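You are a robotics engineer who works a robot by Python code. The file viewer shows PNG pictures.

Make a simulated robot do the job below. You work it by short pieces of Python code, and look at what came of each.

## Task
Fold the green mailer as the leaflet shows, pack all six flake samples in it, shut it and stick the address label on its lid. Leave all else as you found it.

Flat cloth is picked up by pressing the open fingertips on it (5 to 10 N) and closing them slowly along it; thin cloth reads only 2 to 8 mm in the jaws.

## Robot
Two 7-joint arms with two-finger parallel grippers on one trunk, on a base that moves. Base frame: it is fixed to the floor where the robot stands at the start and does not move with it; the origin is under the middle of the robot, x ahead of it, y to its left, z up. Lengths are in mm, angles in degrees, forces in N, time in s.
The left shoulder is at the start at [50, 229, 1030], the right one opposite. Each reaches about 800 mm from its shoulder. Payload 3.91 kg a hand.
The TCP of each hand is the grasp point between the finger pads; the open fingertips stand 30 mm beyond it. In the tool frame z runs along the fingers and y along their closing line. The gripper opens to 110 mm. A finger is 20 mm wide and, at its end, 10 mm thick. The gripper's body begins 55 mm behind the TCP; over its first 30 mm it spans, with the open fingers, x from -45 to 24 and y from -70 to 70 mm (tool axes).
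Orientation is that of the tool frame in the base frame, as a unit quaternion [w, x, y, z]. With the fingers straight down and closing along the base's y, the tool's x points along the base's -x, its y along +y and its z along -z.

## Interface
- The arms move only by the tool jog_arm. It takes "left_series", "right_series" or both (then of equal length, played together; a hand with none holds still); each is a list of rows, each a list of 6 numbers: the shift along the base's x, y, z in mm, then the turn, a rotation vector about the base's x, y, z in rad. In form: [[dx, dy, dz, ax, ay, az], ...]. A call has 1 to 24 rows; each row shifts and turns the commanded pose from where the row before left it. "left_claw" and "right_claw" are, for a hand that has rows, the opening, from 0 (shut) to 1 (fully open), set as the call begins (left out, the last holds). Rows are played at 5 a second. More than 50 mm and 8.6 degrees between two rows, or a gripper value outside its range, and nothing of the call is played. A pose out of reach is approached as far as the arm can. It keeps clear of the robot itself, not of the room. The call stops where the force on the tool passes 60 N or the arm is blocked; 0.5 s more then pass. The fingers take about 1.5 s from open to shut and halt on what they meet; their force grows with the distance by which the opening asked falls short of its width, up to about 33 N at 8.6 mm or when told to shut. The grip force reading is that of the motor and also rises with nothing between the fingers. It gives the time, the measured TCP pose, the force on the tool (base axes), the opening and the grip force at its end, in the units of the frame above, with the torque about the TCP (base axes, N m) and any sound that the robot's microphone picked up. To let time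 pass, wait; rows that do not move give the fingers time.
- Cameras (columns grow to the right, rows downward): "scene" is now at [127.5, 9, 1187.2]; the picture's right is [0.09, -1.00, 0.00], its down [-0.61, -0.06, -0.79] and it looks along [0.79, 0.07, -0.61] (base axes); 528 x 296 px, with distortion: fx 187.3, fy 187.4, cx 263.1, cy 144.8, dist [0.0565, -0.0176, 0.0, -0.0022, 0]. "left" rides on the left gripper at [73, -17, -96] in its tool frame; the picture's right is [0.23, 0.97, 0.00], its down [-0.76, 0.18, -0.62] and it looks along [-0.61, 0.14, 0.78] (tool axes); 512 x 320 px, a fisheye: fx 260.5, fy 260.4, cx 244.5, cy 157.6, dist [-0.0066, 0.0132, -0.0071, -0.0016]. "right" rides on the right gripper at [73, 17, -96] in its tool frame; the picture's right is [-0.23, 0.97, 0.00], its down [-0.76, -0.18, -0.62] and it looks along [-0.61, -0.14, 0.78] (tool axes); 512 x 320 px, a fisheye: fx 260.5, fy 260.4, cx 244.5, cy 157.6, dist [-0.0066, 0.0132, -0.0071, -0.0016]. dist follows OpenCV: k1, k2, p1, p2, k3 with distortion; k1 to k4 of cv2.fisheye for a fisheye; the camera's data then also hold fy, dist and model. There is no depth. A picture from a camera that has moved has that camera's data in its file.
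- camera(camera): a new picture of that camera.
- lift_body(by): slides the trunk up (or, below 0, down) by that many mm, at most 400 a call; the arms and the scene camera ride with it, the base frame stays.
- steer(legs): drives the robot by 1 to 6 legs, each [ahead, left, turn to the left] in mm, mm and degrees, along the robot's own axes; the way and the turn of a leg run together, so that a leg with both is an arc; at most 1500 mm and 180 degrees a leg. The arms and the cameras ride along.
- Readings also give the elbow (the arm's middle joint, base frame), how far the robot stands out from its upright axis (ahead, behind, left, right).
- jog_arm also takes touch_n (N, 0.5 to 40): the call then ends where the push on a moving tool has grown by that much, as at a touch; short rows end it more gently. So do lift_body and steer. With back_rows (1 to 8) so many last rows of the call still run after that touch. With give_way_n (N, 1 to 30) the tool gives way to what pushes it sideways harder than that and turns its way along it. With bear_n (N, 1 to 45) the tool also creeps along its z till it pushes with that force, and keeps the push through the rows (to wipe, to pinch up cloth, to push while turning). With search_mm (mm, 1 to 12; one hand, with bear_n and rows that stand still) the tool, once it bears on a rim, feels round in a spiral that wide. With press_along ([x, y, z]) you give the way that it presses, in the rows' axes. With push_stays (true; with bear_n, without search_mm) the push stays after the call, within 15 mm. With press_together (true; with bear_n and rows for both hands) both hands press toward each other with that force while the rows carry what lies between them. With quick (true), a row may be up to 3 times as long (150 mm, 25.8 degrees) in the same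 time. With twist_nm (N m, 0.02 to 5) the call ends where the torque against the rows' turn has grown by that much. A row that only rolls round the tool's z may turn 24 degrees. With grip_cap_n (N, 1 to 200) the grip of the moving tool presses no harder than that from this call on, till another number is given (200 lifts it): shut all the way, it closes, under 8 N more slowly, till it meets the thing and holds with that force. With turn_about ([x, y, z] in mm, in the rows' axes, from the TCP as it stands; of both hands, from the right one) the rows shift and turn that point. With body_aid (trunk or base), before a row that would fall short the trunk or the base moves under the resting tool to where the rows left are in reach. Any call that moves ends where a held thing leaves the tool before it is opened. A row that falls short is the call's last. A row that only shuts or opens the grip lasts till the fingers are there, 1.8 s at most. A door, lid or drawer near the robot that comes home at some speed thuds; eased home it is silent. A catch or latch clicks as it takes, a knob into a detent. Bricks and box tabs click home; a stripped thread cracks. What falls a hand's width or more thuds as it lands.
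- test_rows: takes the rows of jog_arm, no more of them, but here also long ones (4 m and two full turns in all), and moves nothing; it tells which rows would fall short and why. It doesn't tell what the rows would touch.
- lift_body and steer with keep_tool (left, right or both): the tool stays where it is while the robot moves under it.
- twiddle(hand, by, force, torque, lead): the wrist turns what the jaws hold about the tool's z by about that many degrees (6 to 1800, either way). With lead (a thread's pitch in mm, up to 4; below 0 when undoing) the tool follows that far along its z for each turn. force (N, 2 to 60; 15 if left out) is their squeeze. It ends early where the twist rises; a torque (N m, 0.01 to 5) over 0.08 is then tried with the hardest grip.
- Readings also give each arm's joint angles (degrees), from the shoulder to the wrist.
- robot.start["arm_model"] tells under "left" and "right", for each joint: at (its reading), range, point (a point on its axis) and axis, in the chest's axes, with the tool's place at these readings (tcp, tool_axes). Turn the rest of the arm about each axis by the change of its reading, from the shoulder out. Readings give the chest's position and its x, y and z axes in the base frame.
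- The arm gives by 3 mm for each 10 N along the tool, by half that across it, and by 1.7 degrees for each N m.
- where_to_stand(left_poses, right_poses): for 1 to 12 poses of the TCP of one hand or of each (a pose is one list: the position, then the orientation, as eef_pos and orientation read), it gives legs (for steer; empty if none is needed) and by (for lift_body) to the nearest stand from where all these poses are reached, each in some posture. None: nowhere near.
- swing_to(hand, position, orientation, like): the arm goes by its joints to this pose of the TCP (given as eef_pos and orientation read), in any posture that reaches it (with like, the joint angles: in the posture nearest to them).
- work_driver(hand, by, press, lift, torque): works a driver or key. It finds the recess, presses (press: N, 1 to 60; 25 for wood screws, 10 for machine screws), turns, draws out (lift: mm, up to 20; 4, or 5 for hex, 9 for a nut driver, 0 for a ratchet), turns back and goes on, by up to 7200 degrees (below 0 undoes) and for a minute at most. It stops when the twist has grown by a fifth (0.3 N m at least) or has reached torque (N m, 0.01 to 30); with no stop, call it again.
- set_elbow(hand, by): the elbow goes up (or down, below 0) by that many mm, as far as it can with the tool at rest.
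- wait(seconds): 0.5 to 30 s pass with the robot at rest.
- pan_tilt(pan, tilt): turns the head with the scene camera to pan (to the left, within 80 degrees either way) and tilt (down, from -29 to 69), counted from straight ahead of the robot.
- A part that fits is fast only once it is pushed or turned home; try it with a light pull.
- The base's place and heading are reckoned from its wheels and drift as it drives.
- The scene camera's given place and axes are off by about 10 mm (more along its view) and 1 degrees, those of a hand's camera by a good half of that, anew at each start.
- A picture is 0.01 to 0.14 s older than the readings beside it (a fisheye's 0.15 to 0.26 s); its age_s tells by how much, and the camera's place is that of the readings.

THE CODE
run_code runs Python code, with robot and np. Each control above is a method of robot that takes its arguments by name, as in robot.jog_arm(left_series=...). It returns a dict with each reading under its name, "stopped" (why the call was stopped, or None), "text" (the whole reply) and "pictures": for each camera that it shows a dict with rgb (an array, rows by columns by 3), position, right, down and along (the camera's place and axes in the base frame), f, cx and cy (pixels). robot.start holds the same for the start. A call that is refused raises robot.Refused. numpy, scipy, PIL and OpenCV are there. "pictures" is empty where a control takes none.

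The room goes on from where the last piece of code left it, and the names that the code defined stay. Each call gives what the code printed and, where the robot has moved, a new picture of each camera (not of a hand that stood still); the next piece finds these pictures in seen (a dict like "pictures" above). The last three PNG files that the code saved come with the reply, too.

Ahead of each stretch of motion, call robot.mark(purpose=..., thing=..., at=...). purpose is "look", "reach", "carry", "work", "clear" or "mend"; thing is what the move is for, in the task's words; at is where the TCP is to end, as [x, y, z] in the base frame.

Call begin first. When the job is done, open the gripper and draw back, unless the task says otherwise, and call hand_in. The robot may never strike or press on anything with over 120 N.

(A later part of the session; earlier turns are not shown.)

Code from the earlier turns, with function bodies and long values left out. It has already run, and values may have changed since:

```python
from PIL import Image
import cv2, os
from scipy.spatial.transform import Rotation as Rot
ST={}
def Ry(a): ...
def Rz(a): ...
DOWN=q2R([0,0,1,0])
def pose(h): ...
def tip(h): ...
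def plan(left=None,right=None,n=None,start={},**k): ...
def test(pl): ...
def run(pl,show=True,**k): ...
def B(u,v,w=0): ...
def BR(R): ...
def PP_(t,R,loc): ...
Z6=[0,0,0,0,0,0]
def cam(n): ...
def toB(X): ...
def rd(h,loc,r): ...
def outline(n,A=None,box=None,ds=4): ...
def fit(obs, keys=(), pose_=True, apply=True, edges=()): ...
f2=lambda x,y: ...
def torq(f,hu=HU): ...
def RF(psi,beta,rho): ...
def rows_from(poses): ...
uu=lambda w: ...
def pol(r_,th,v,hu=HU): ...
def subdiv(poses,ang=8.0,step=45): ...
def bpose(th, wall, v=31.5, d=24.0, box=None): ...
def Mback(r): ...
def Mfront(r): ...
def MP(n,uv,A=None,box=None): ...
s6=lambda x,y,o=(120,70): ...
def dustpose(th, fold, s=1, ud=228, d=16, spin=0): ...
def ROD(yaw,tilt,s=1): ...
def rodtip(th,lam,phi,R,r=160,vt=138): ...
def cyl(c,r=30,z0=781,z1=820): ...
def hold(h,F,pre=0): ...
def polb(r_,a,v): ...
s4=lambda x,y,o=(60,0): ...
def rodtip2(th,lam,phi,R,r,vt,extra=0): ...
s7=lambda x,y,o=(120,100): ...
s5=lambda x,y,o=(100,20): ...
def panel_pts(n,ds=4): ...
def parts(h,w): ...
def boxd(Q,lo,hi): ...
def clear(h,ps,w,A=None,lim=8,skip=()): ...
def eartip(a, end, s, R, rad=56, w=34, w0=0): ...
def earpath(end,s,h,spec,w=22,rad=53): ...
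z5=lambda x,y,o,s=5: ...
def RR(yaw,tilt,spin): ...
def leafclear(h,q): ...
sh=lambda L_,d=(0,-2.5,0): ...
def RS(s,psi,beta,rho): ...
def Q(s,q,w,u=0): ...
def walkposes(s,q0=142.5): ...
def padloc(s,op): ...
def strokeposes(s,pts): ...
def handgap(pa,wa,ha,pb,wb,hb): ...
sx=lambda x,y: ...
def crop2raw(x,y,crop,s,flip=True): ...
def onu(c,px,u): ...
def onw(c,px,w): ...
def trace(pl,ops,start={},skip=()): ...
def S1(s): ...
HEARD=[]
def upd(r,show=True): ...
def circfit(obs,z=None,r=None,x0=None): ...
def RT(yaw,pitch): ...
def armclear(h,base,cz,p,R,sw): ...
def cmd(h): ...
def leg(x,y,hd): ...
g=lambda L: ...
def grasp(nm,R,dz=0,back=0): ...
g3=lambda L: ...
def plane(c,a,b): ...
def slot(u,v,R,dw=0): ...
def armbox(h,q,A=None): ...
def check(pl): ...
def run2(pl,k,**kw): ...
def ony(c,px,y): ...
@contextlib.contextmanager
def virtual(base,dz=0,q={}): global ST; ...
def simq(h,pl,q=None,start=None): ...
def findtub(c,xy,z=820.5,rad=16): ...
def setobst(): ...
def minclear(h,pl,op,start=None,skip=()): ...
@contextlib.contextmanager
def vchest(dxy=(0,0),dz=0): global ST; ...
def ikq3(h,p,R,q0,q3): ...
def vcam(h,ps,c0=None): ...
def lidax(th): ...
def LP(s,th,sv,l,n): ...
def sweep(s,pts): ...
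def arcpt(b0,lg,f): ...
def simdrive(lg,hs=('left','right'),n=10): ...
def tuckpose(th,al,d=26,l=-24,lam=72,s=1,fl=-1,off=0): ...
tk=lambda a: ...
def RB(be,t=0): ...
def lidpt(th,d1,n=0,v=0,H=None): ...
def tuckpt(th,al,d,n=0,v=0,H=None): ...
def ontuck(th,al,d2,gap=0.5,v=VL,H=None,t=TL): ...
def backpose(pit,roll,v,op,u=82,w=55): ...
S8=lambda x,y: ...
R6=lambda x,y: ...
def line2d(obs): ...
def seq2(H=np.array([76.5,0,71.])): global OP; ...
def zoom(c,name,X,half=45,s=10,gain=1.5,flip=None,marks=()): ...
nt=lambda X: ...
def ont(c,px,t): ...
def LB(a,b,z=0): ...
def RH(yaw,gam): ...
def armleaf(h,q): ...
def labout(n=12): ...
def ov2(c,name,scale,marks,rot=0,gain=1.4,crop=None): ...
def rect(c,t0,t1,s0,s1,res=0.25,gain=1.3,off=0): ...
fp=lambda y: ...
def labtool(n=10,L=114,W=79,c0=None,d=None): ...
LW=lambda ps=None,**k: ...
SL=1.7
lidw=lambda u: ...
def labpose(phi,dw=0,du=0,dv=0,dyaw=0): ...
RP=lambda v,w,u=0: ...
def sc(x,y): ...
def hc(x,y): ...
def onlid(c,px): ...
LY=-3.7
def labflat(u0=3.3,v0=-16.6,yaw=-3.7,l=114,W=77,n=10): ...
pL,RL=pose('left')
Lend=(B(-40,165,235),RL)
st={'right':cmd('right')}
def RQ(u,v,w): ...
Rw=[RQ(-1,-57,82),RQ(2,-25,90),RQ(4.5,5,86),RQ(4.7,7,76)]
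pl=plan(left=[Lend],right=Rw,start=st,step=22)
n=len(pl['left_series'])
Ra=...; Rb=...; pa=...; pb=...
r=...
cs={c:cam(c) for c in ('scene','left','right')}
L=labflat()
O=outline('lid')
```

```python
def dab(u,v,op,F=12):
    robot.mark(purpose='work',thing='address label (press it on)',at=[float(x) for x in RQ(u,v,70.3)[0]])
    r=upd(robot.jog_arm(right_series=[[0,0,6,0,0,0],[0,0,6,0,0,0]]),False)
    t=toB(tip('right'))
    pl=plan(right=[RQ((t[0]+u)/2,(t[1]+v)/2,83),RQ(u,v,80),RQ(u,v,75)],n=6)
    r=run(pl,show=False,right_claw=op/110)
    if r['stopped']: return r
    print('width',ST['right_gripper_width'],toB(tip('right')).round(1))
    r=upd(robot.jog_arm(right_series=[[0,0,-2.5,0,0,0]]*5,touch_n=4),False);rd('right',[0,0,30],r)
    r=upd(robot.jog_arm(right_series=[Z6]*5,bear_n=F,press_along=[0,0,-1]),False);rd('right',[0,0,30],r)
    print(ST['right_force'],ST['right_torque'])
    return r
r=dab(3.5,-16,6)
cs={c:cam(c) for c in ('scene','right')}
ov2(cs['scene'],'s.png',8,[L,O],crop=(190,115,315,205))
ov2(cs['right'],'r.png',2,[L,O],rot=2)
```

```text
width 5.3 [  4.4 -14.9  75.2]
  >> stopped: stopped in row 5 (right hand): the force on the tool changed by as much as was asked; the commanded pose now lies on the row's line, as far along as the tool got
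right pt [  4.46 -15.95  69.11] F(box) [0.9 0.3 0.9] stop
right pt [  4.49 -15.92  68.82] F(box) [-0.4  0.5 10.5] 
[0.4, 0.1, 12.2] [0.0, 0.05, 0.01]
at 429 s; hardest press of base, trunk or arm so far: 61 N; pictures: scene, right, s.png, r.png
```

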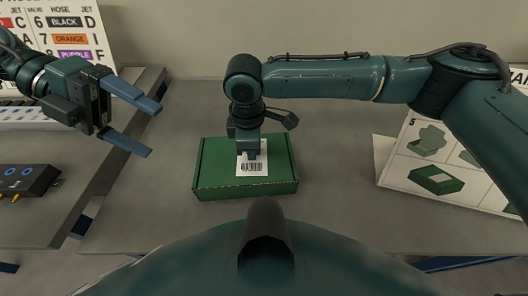

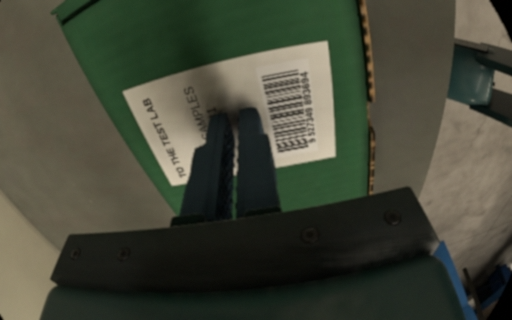

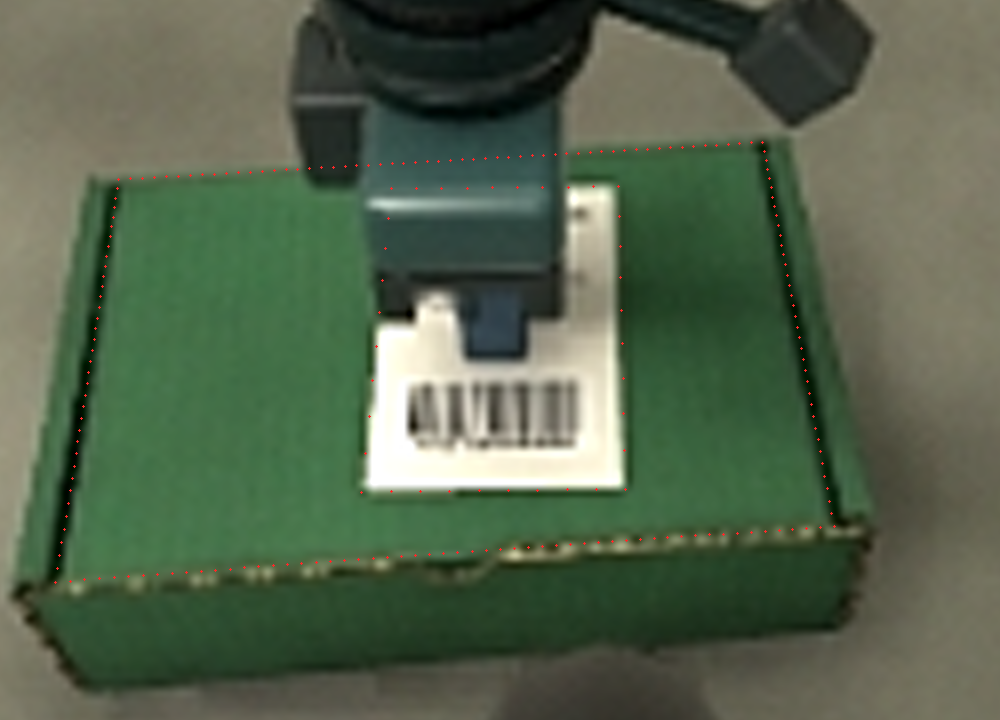

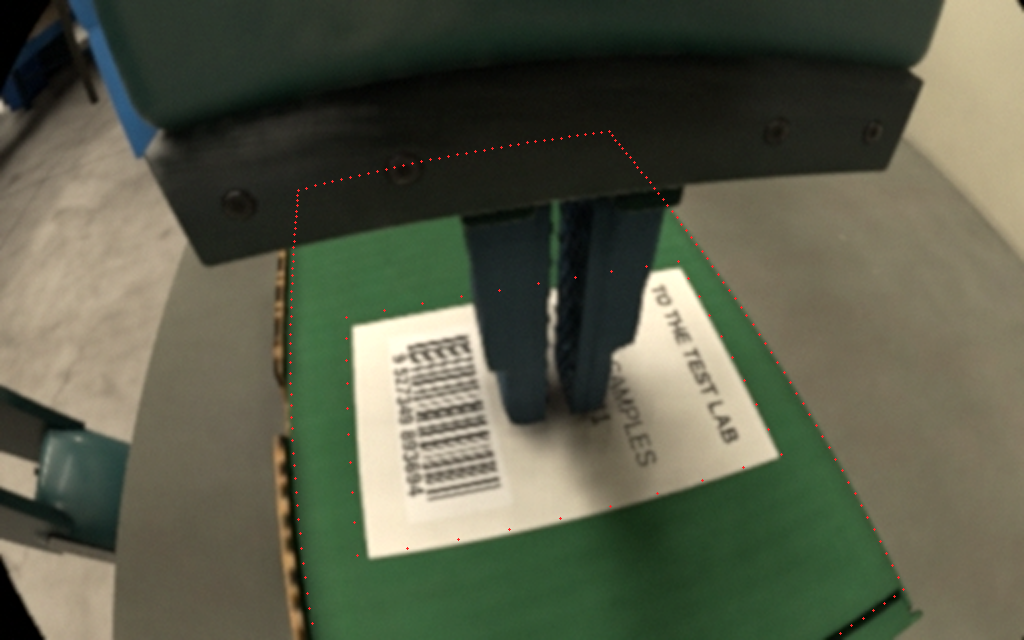

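```python
r=dab(2,-41,72)
cs={c:cam(c) for c in ('scene','right')}
ov2(cs['scene'],'s.png',8,[L,O],crop=(190,115,315,205))
ov2(cs['right'],'r.png',2,[L,O],rot=2)
print(HEARD[-6:])
```

```text
width 71.9 [  2.8 -39.9  75.4]
  >> stopped: stopped in row 4 (right hand): the force on the tool changed by as much as was asked; the commanded pose now lies on the row's line, as far along as the tool got
right pt [  1.16 -39.71  68.91] F(box) [ 0.  -0.9  0.6] stop
right pt [  1.25 -39.82  68.61] F(box) [-2.5 -1.7 11.1] 
[-3.4, -2.6, 14.3] [-0.05, 0.04, -0.02]
[]
at 433 s; hardest press of base, trunk or arm so far: 61 N; pictures: scene, right, s.png, r.png
```

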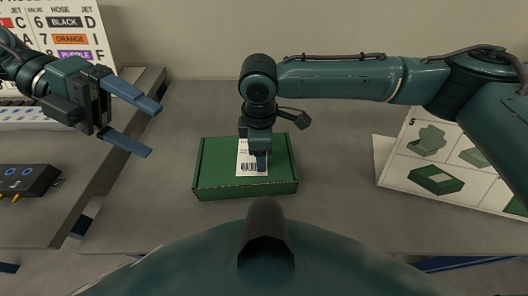

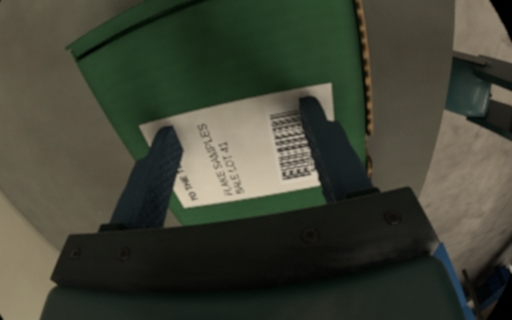

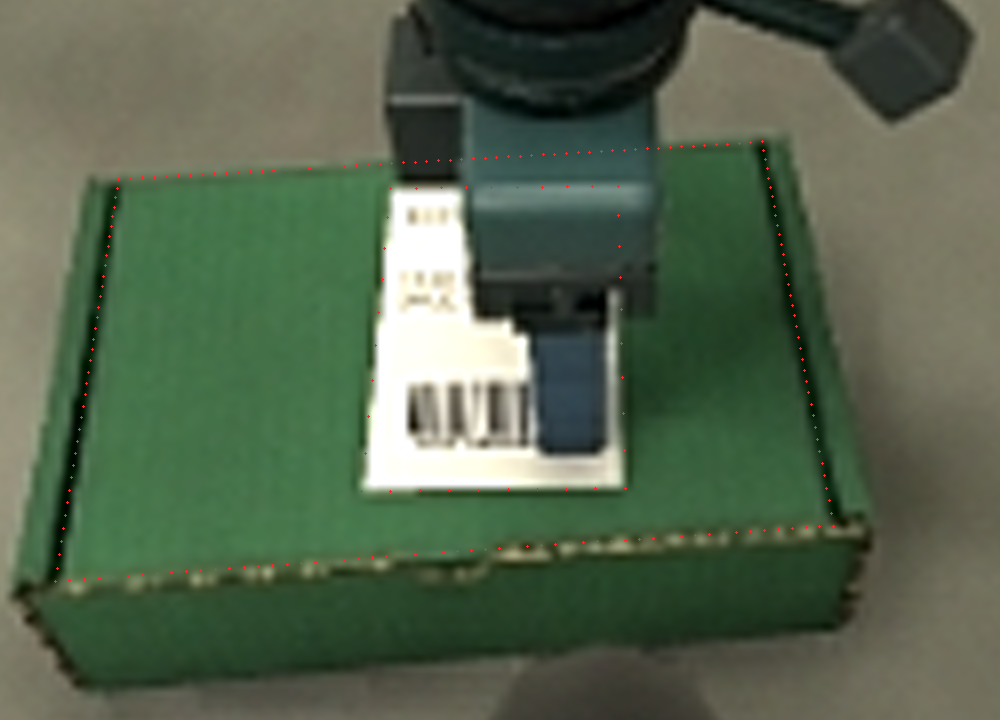

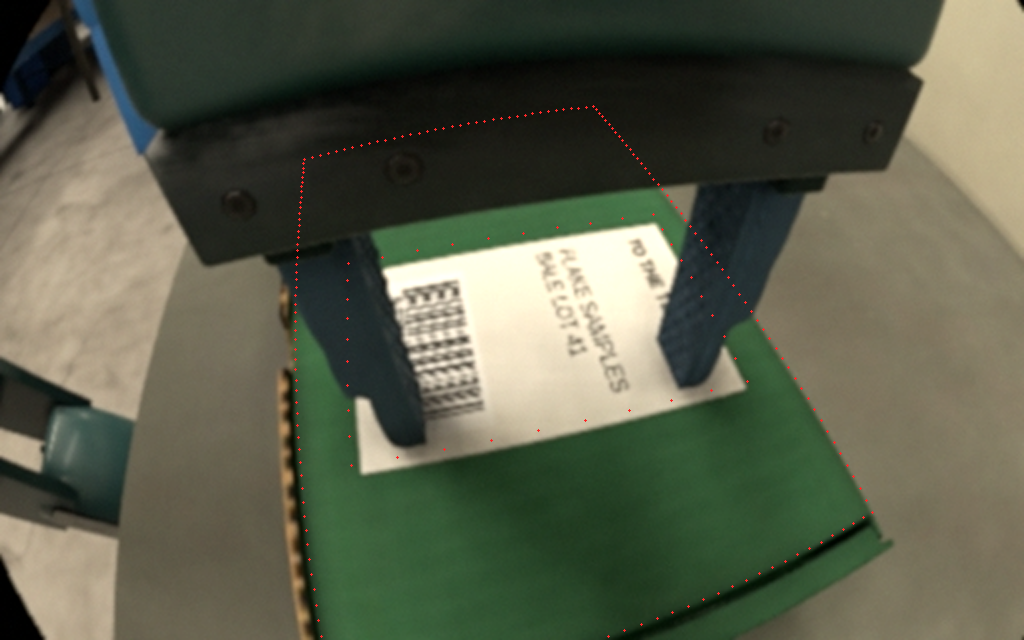

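```python
p,R=pose('right')
p1=p+[0,0,8]
end=(B(-70,-60,250),R)
pl=plan(right=[(p+[0,0,50],R),end],start={'right':(p1,R)},step=30)
print(np.round(pl['right_series'],1)[:,:3])
check(pl)
print(handgap(end,110,'right',pose('left'),110,'left'),end[0])
```

```text
[[  0.    0.   14.3]
 [ -0.   -0.   28.7]
 [ -5.5  -2.   27.9]
 [-13.3  -4.9  24.8]
 [-18.   -6.6  21.3]
 [-20.8  -7.7  18.2]
 [-11.1  -4.1   8.1]]
right arm-box 192
right q_end [  98.   19.  -77.  116.  103. -101.    8.] maxerr 0.0 elbow [ 509.   84. 1152.] leaflet clear (arm,hand) [ 89 231]
7 rows: every row is in reach
(125, ('bump', 'tip+')) [ 487.05117274  377.46747106 1030.7       ]
at 433 s; hardest press of base, trunk or arm so far: 61 N; pictures: scene
```

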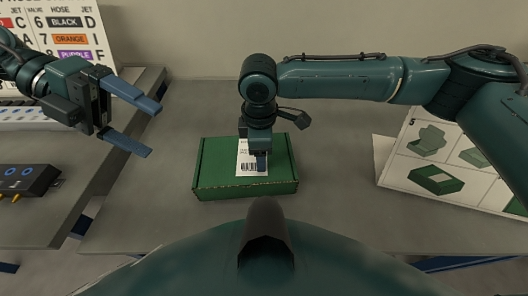

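```python
end=(B(-85,-125,235),R)
pl=plan(right=[(p+[0,0,50],R),end],start={'right':(p1,R)},step=30)
import io,contextlib
buf=io.StringIO()
with contextlib.redirect_stdout(buf): check(pl)
txt=buf.getvalue();print(txt)
import re
lc=int(re.search(r'\(arm,hand\) \[\s*(-?\d+)',txt).group(1))
if lc>60 and 'every row is in reach' in txt:
    robot.mark(purpose='clear',thing='green mailer',at=[float(x) for x in end[0]])
    r=upd(robot.jog_arm(right_series=[[0,0,5,0,0,0],[0,0,8,0,0,0]]),False)
    r=run(pl,right_claw=1.0)
    cs={c:cam(c) for c in ('scene','left','right')}
    ov2(cs['scene'],'s.png',8,[],crop=(190,115,315,205),gain=1.2)
    ov2(cs['scene'],'s2.png',8,[L,O],crop=(190,115,315,205),gain=1.2)
    ov2(cs['right'],'r.png',2,[],rot=2)
```

```text
right arm-box 192
right q_end [  97.   32.  -76.  126.  103. -100.    5.] maxerr 0.0 elbow [ 483.   17. 1139.] leaflet clear (arm,hand) [ 89 231]
8 rows: every row is in reach

t 436.1 stopped None
  left [502.6, 606.8, 1015.9] [0.485, 0.864, -0.059, -0.118] F [-0.4, -1.0, -0.2] w 110.1 g 0.1 q [53.1, 74.1, -46.3, 113.7, -39.0, 80.6, 28.3] el [300.7, 918.0, 1057.0]
  right [480.1, 311.5, 1015.2] [-0.011, 0.709, -0.705, 0.011] F [-0.1, -0.3, 0.3] w 110.1 g 0.1 q [98.8, 32.5, -77.6, 125.6, 104.4, -99.4, 4.7] el [482.7, 12.7, 1150.8]
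  base [161.4, 393.9, 0.1] chest [163.2, 392.8, 1104.1]
  >> right joints allow a turn about the tool's z of: [210.0, -180.0]
  >> hardest press of base, trunk or arm so far: 61 N
  >> stops so far: 2
at 436 s; hardest press of base, trunk or arm so far: 61 N; pictures: scene, right, s.png, s2.png, r.png
```

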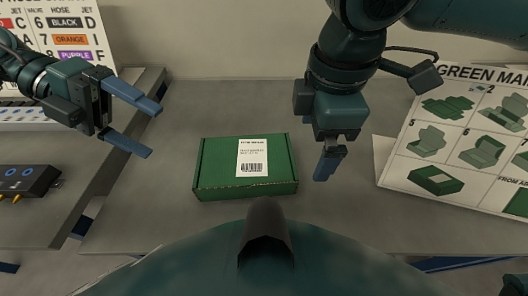

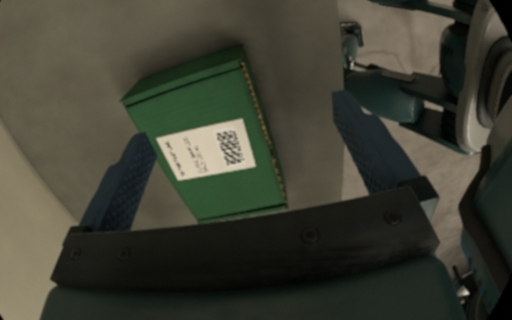

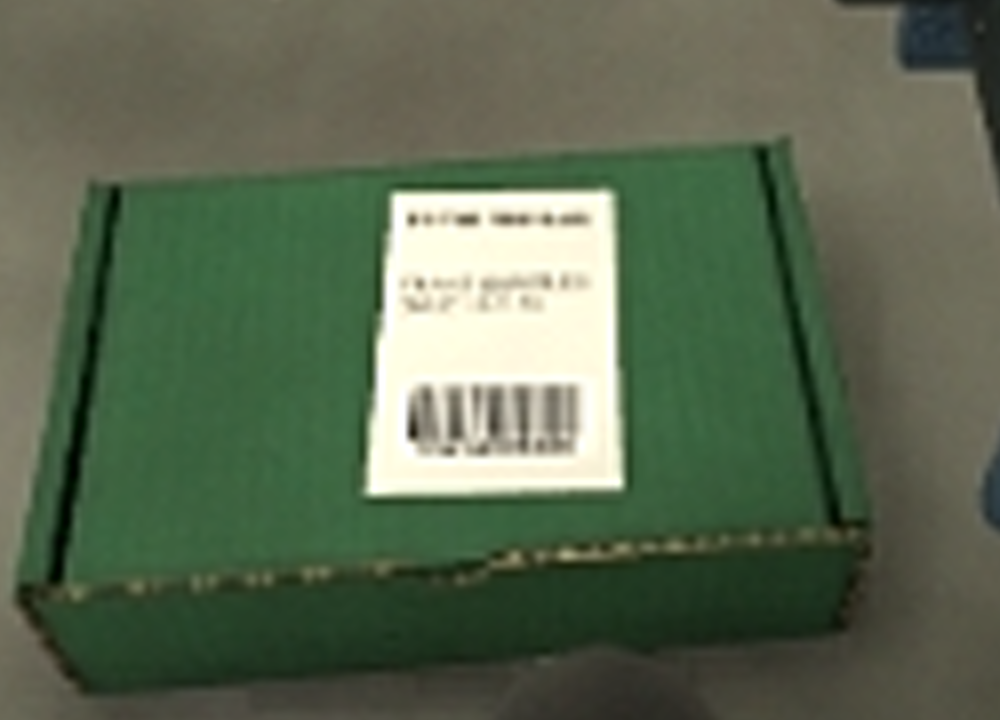

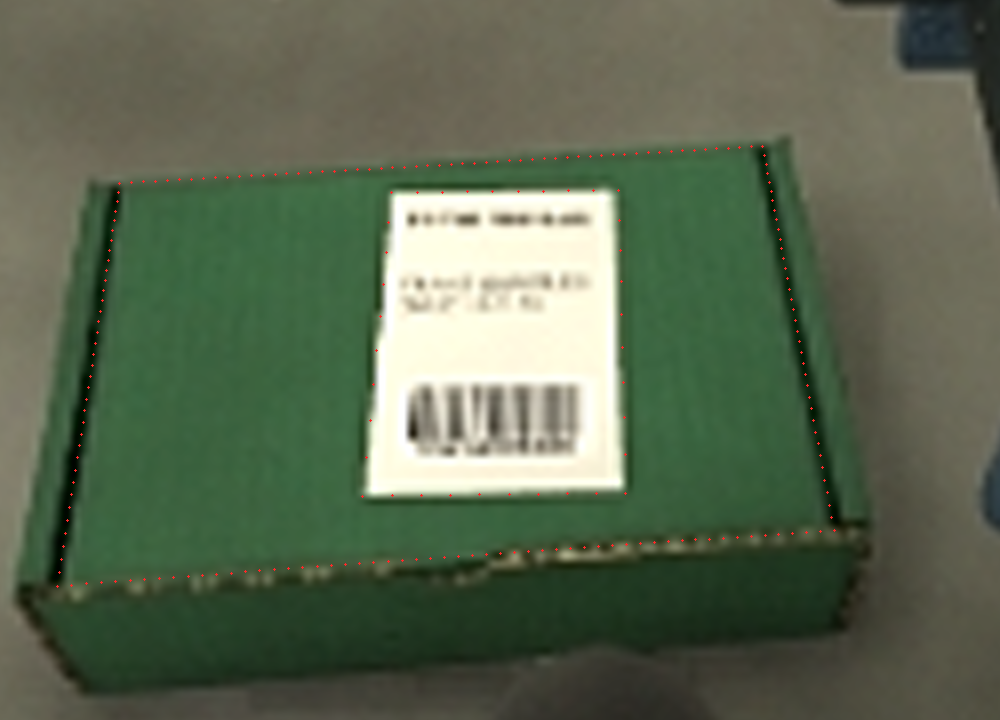

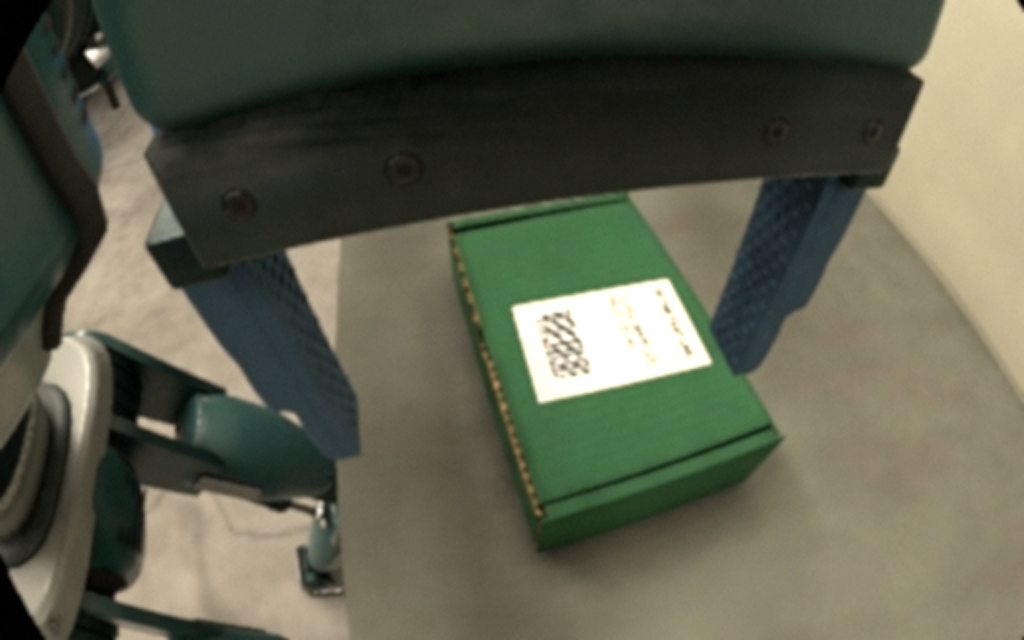

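```python
a={c:cam(c) for c in ('scene','right')}
r=upd(robot.wait(seconds=3),False)
b={c:cam(c) for c in ('scene','right')}
for c in a:
    d=cv2.GaussianBlur(np.abs(a[c]['rgb'].astype(float)-b[c]['rgb'].astype(float)).mean(2),(5,5),0)
    print(c,'max diff',d.max().round(1),'mean',d.mean().round(2))
print(ST['left_force'],ST['right_force'],ST['left_gripper_width'],ST['right_gripper_width'],HEARD)
ov2(b['scene'],'s.png',2.5,[],gain=1.2)
```

```text
scene max diff 55.2 mean 1.45
right max diff 96.7 mean 4.5
[0.1, -0.1, 0.0] [-0.4, 0.1, 0.6] 110.1 110.1 []
at 439 s; hardest press of base, trunk or arm so far: 61 N; pictures: scene, s.png
```

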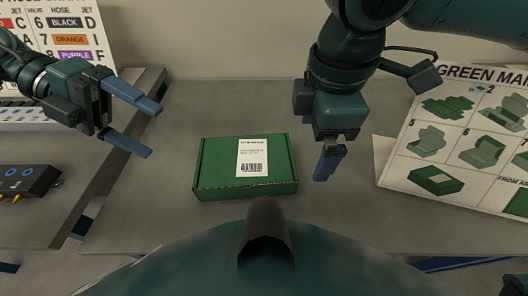

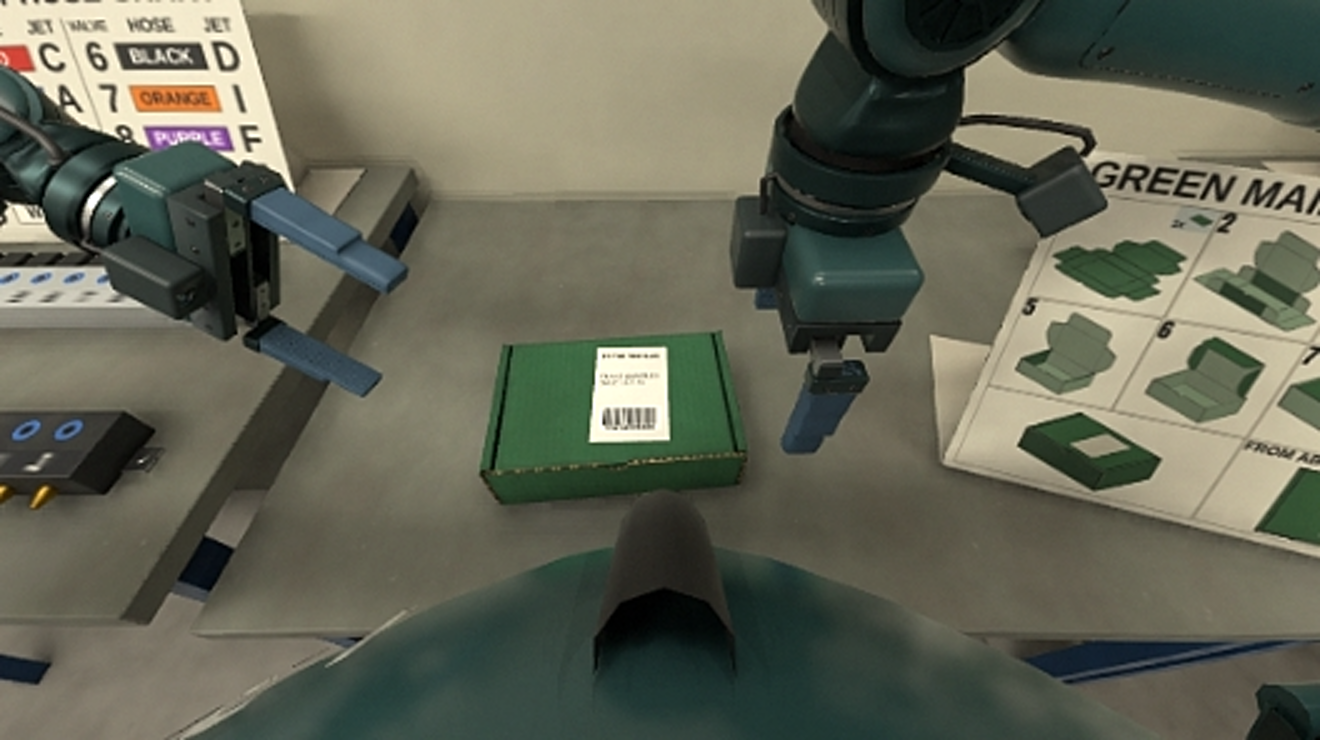

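```python
ov2(b['scene'],'s.png',8,[L,O],crop=(190,115,315,205),gain=1.2)
ov2(b['right'],'r.png',2,[L,O],rot=2,gain=1.2)
d=np.abs(a['scene']['rgb'].astype(float)-b['scene']['rgb'].astype(float)).mean(2)
Image.fromarray(cv2.resize(np.clip(d*4,0,255).astype('uint8'),None,fx=2,fy=2)).save('d.png')
print(a['scene']['position'],b['scene']['position'])
```

```text
[ 282.69494512  393.74820159 1239.14071341] [ 282.69494512  393.64820159 1239.14071341]
at 439 s; hardest press of base, trunk or arm so far: 61 N; pictures: s.png, r.png, d.png
```

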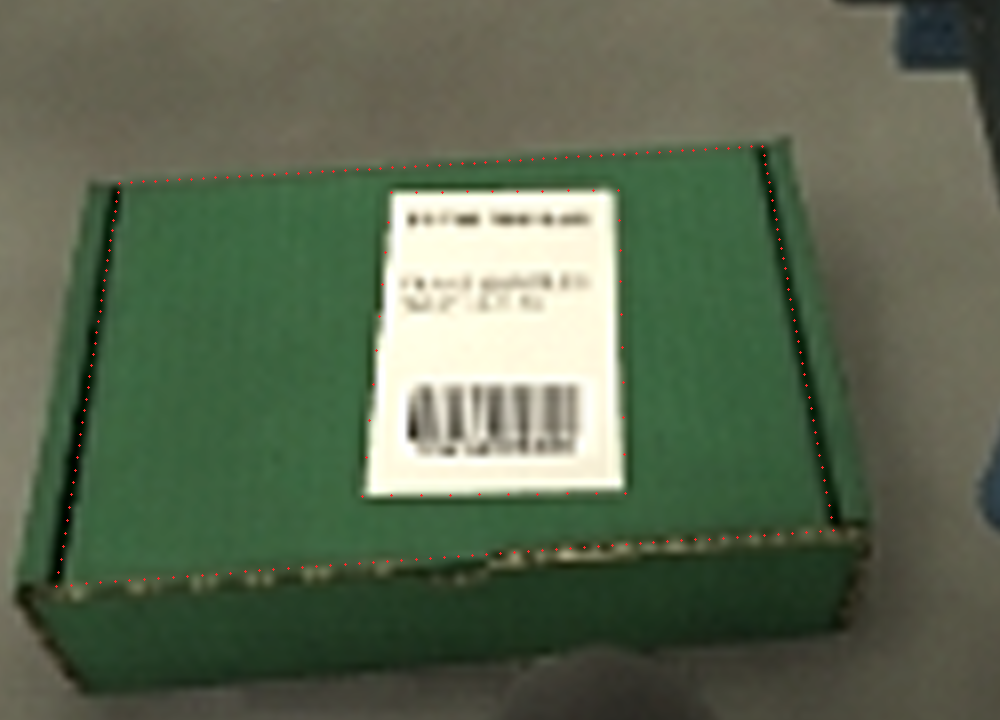

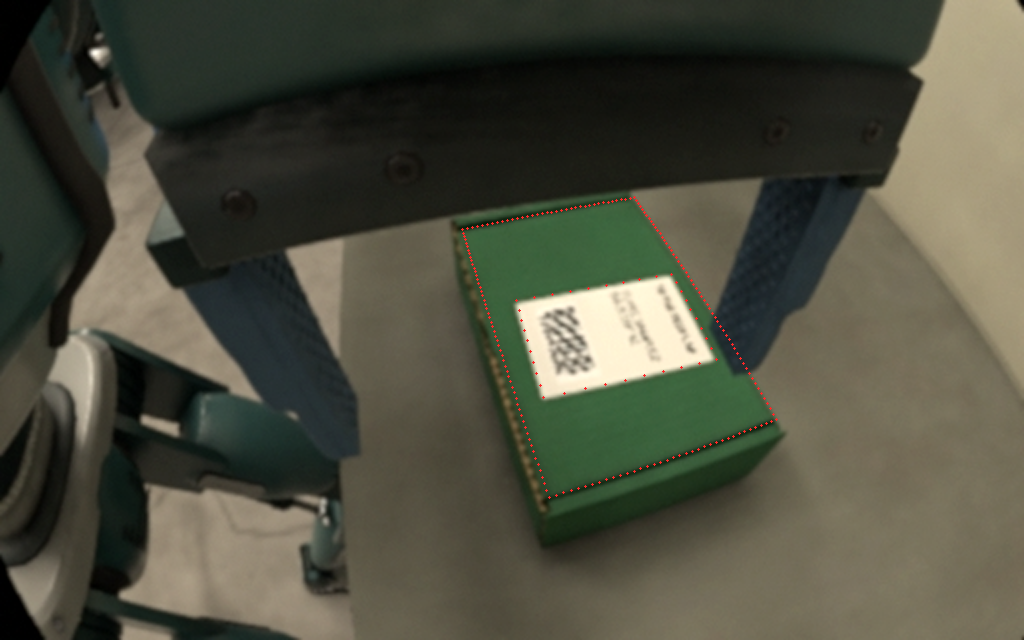

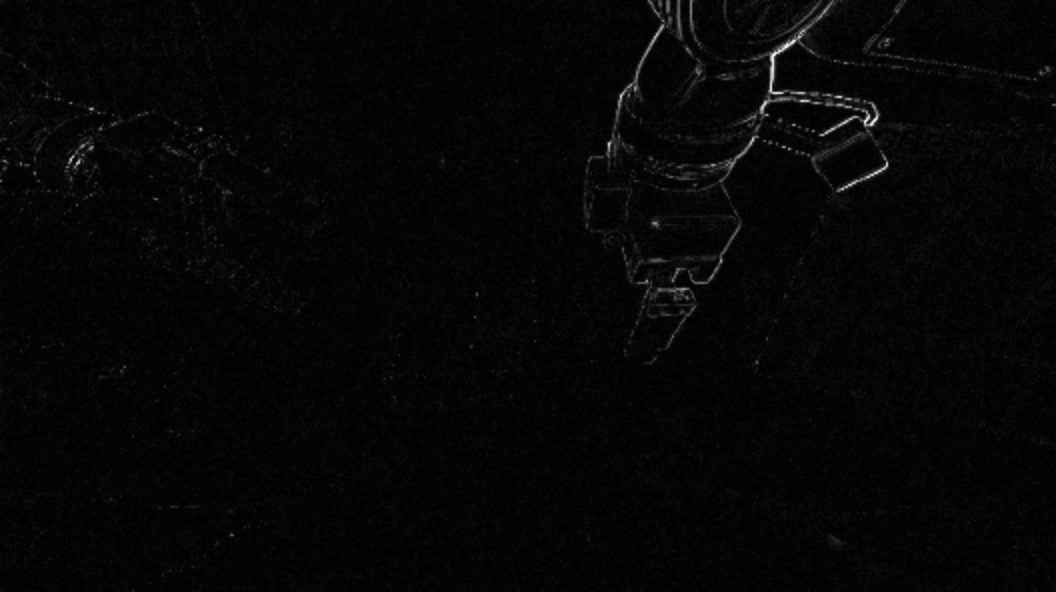

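Request:
hand_in()

```text
Handed in.
```

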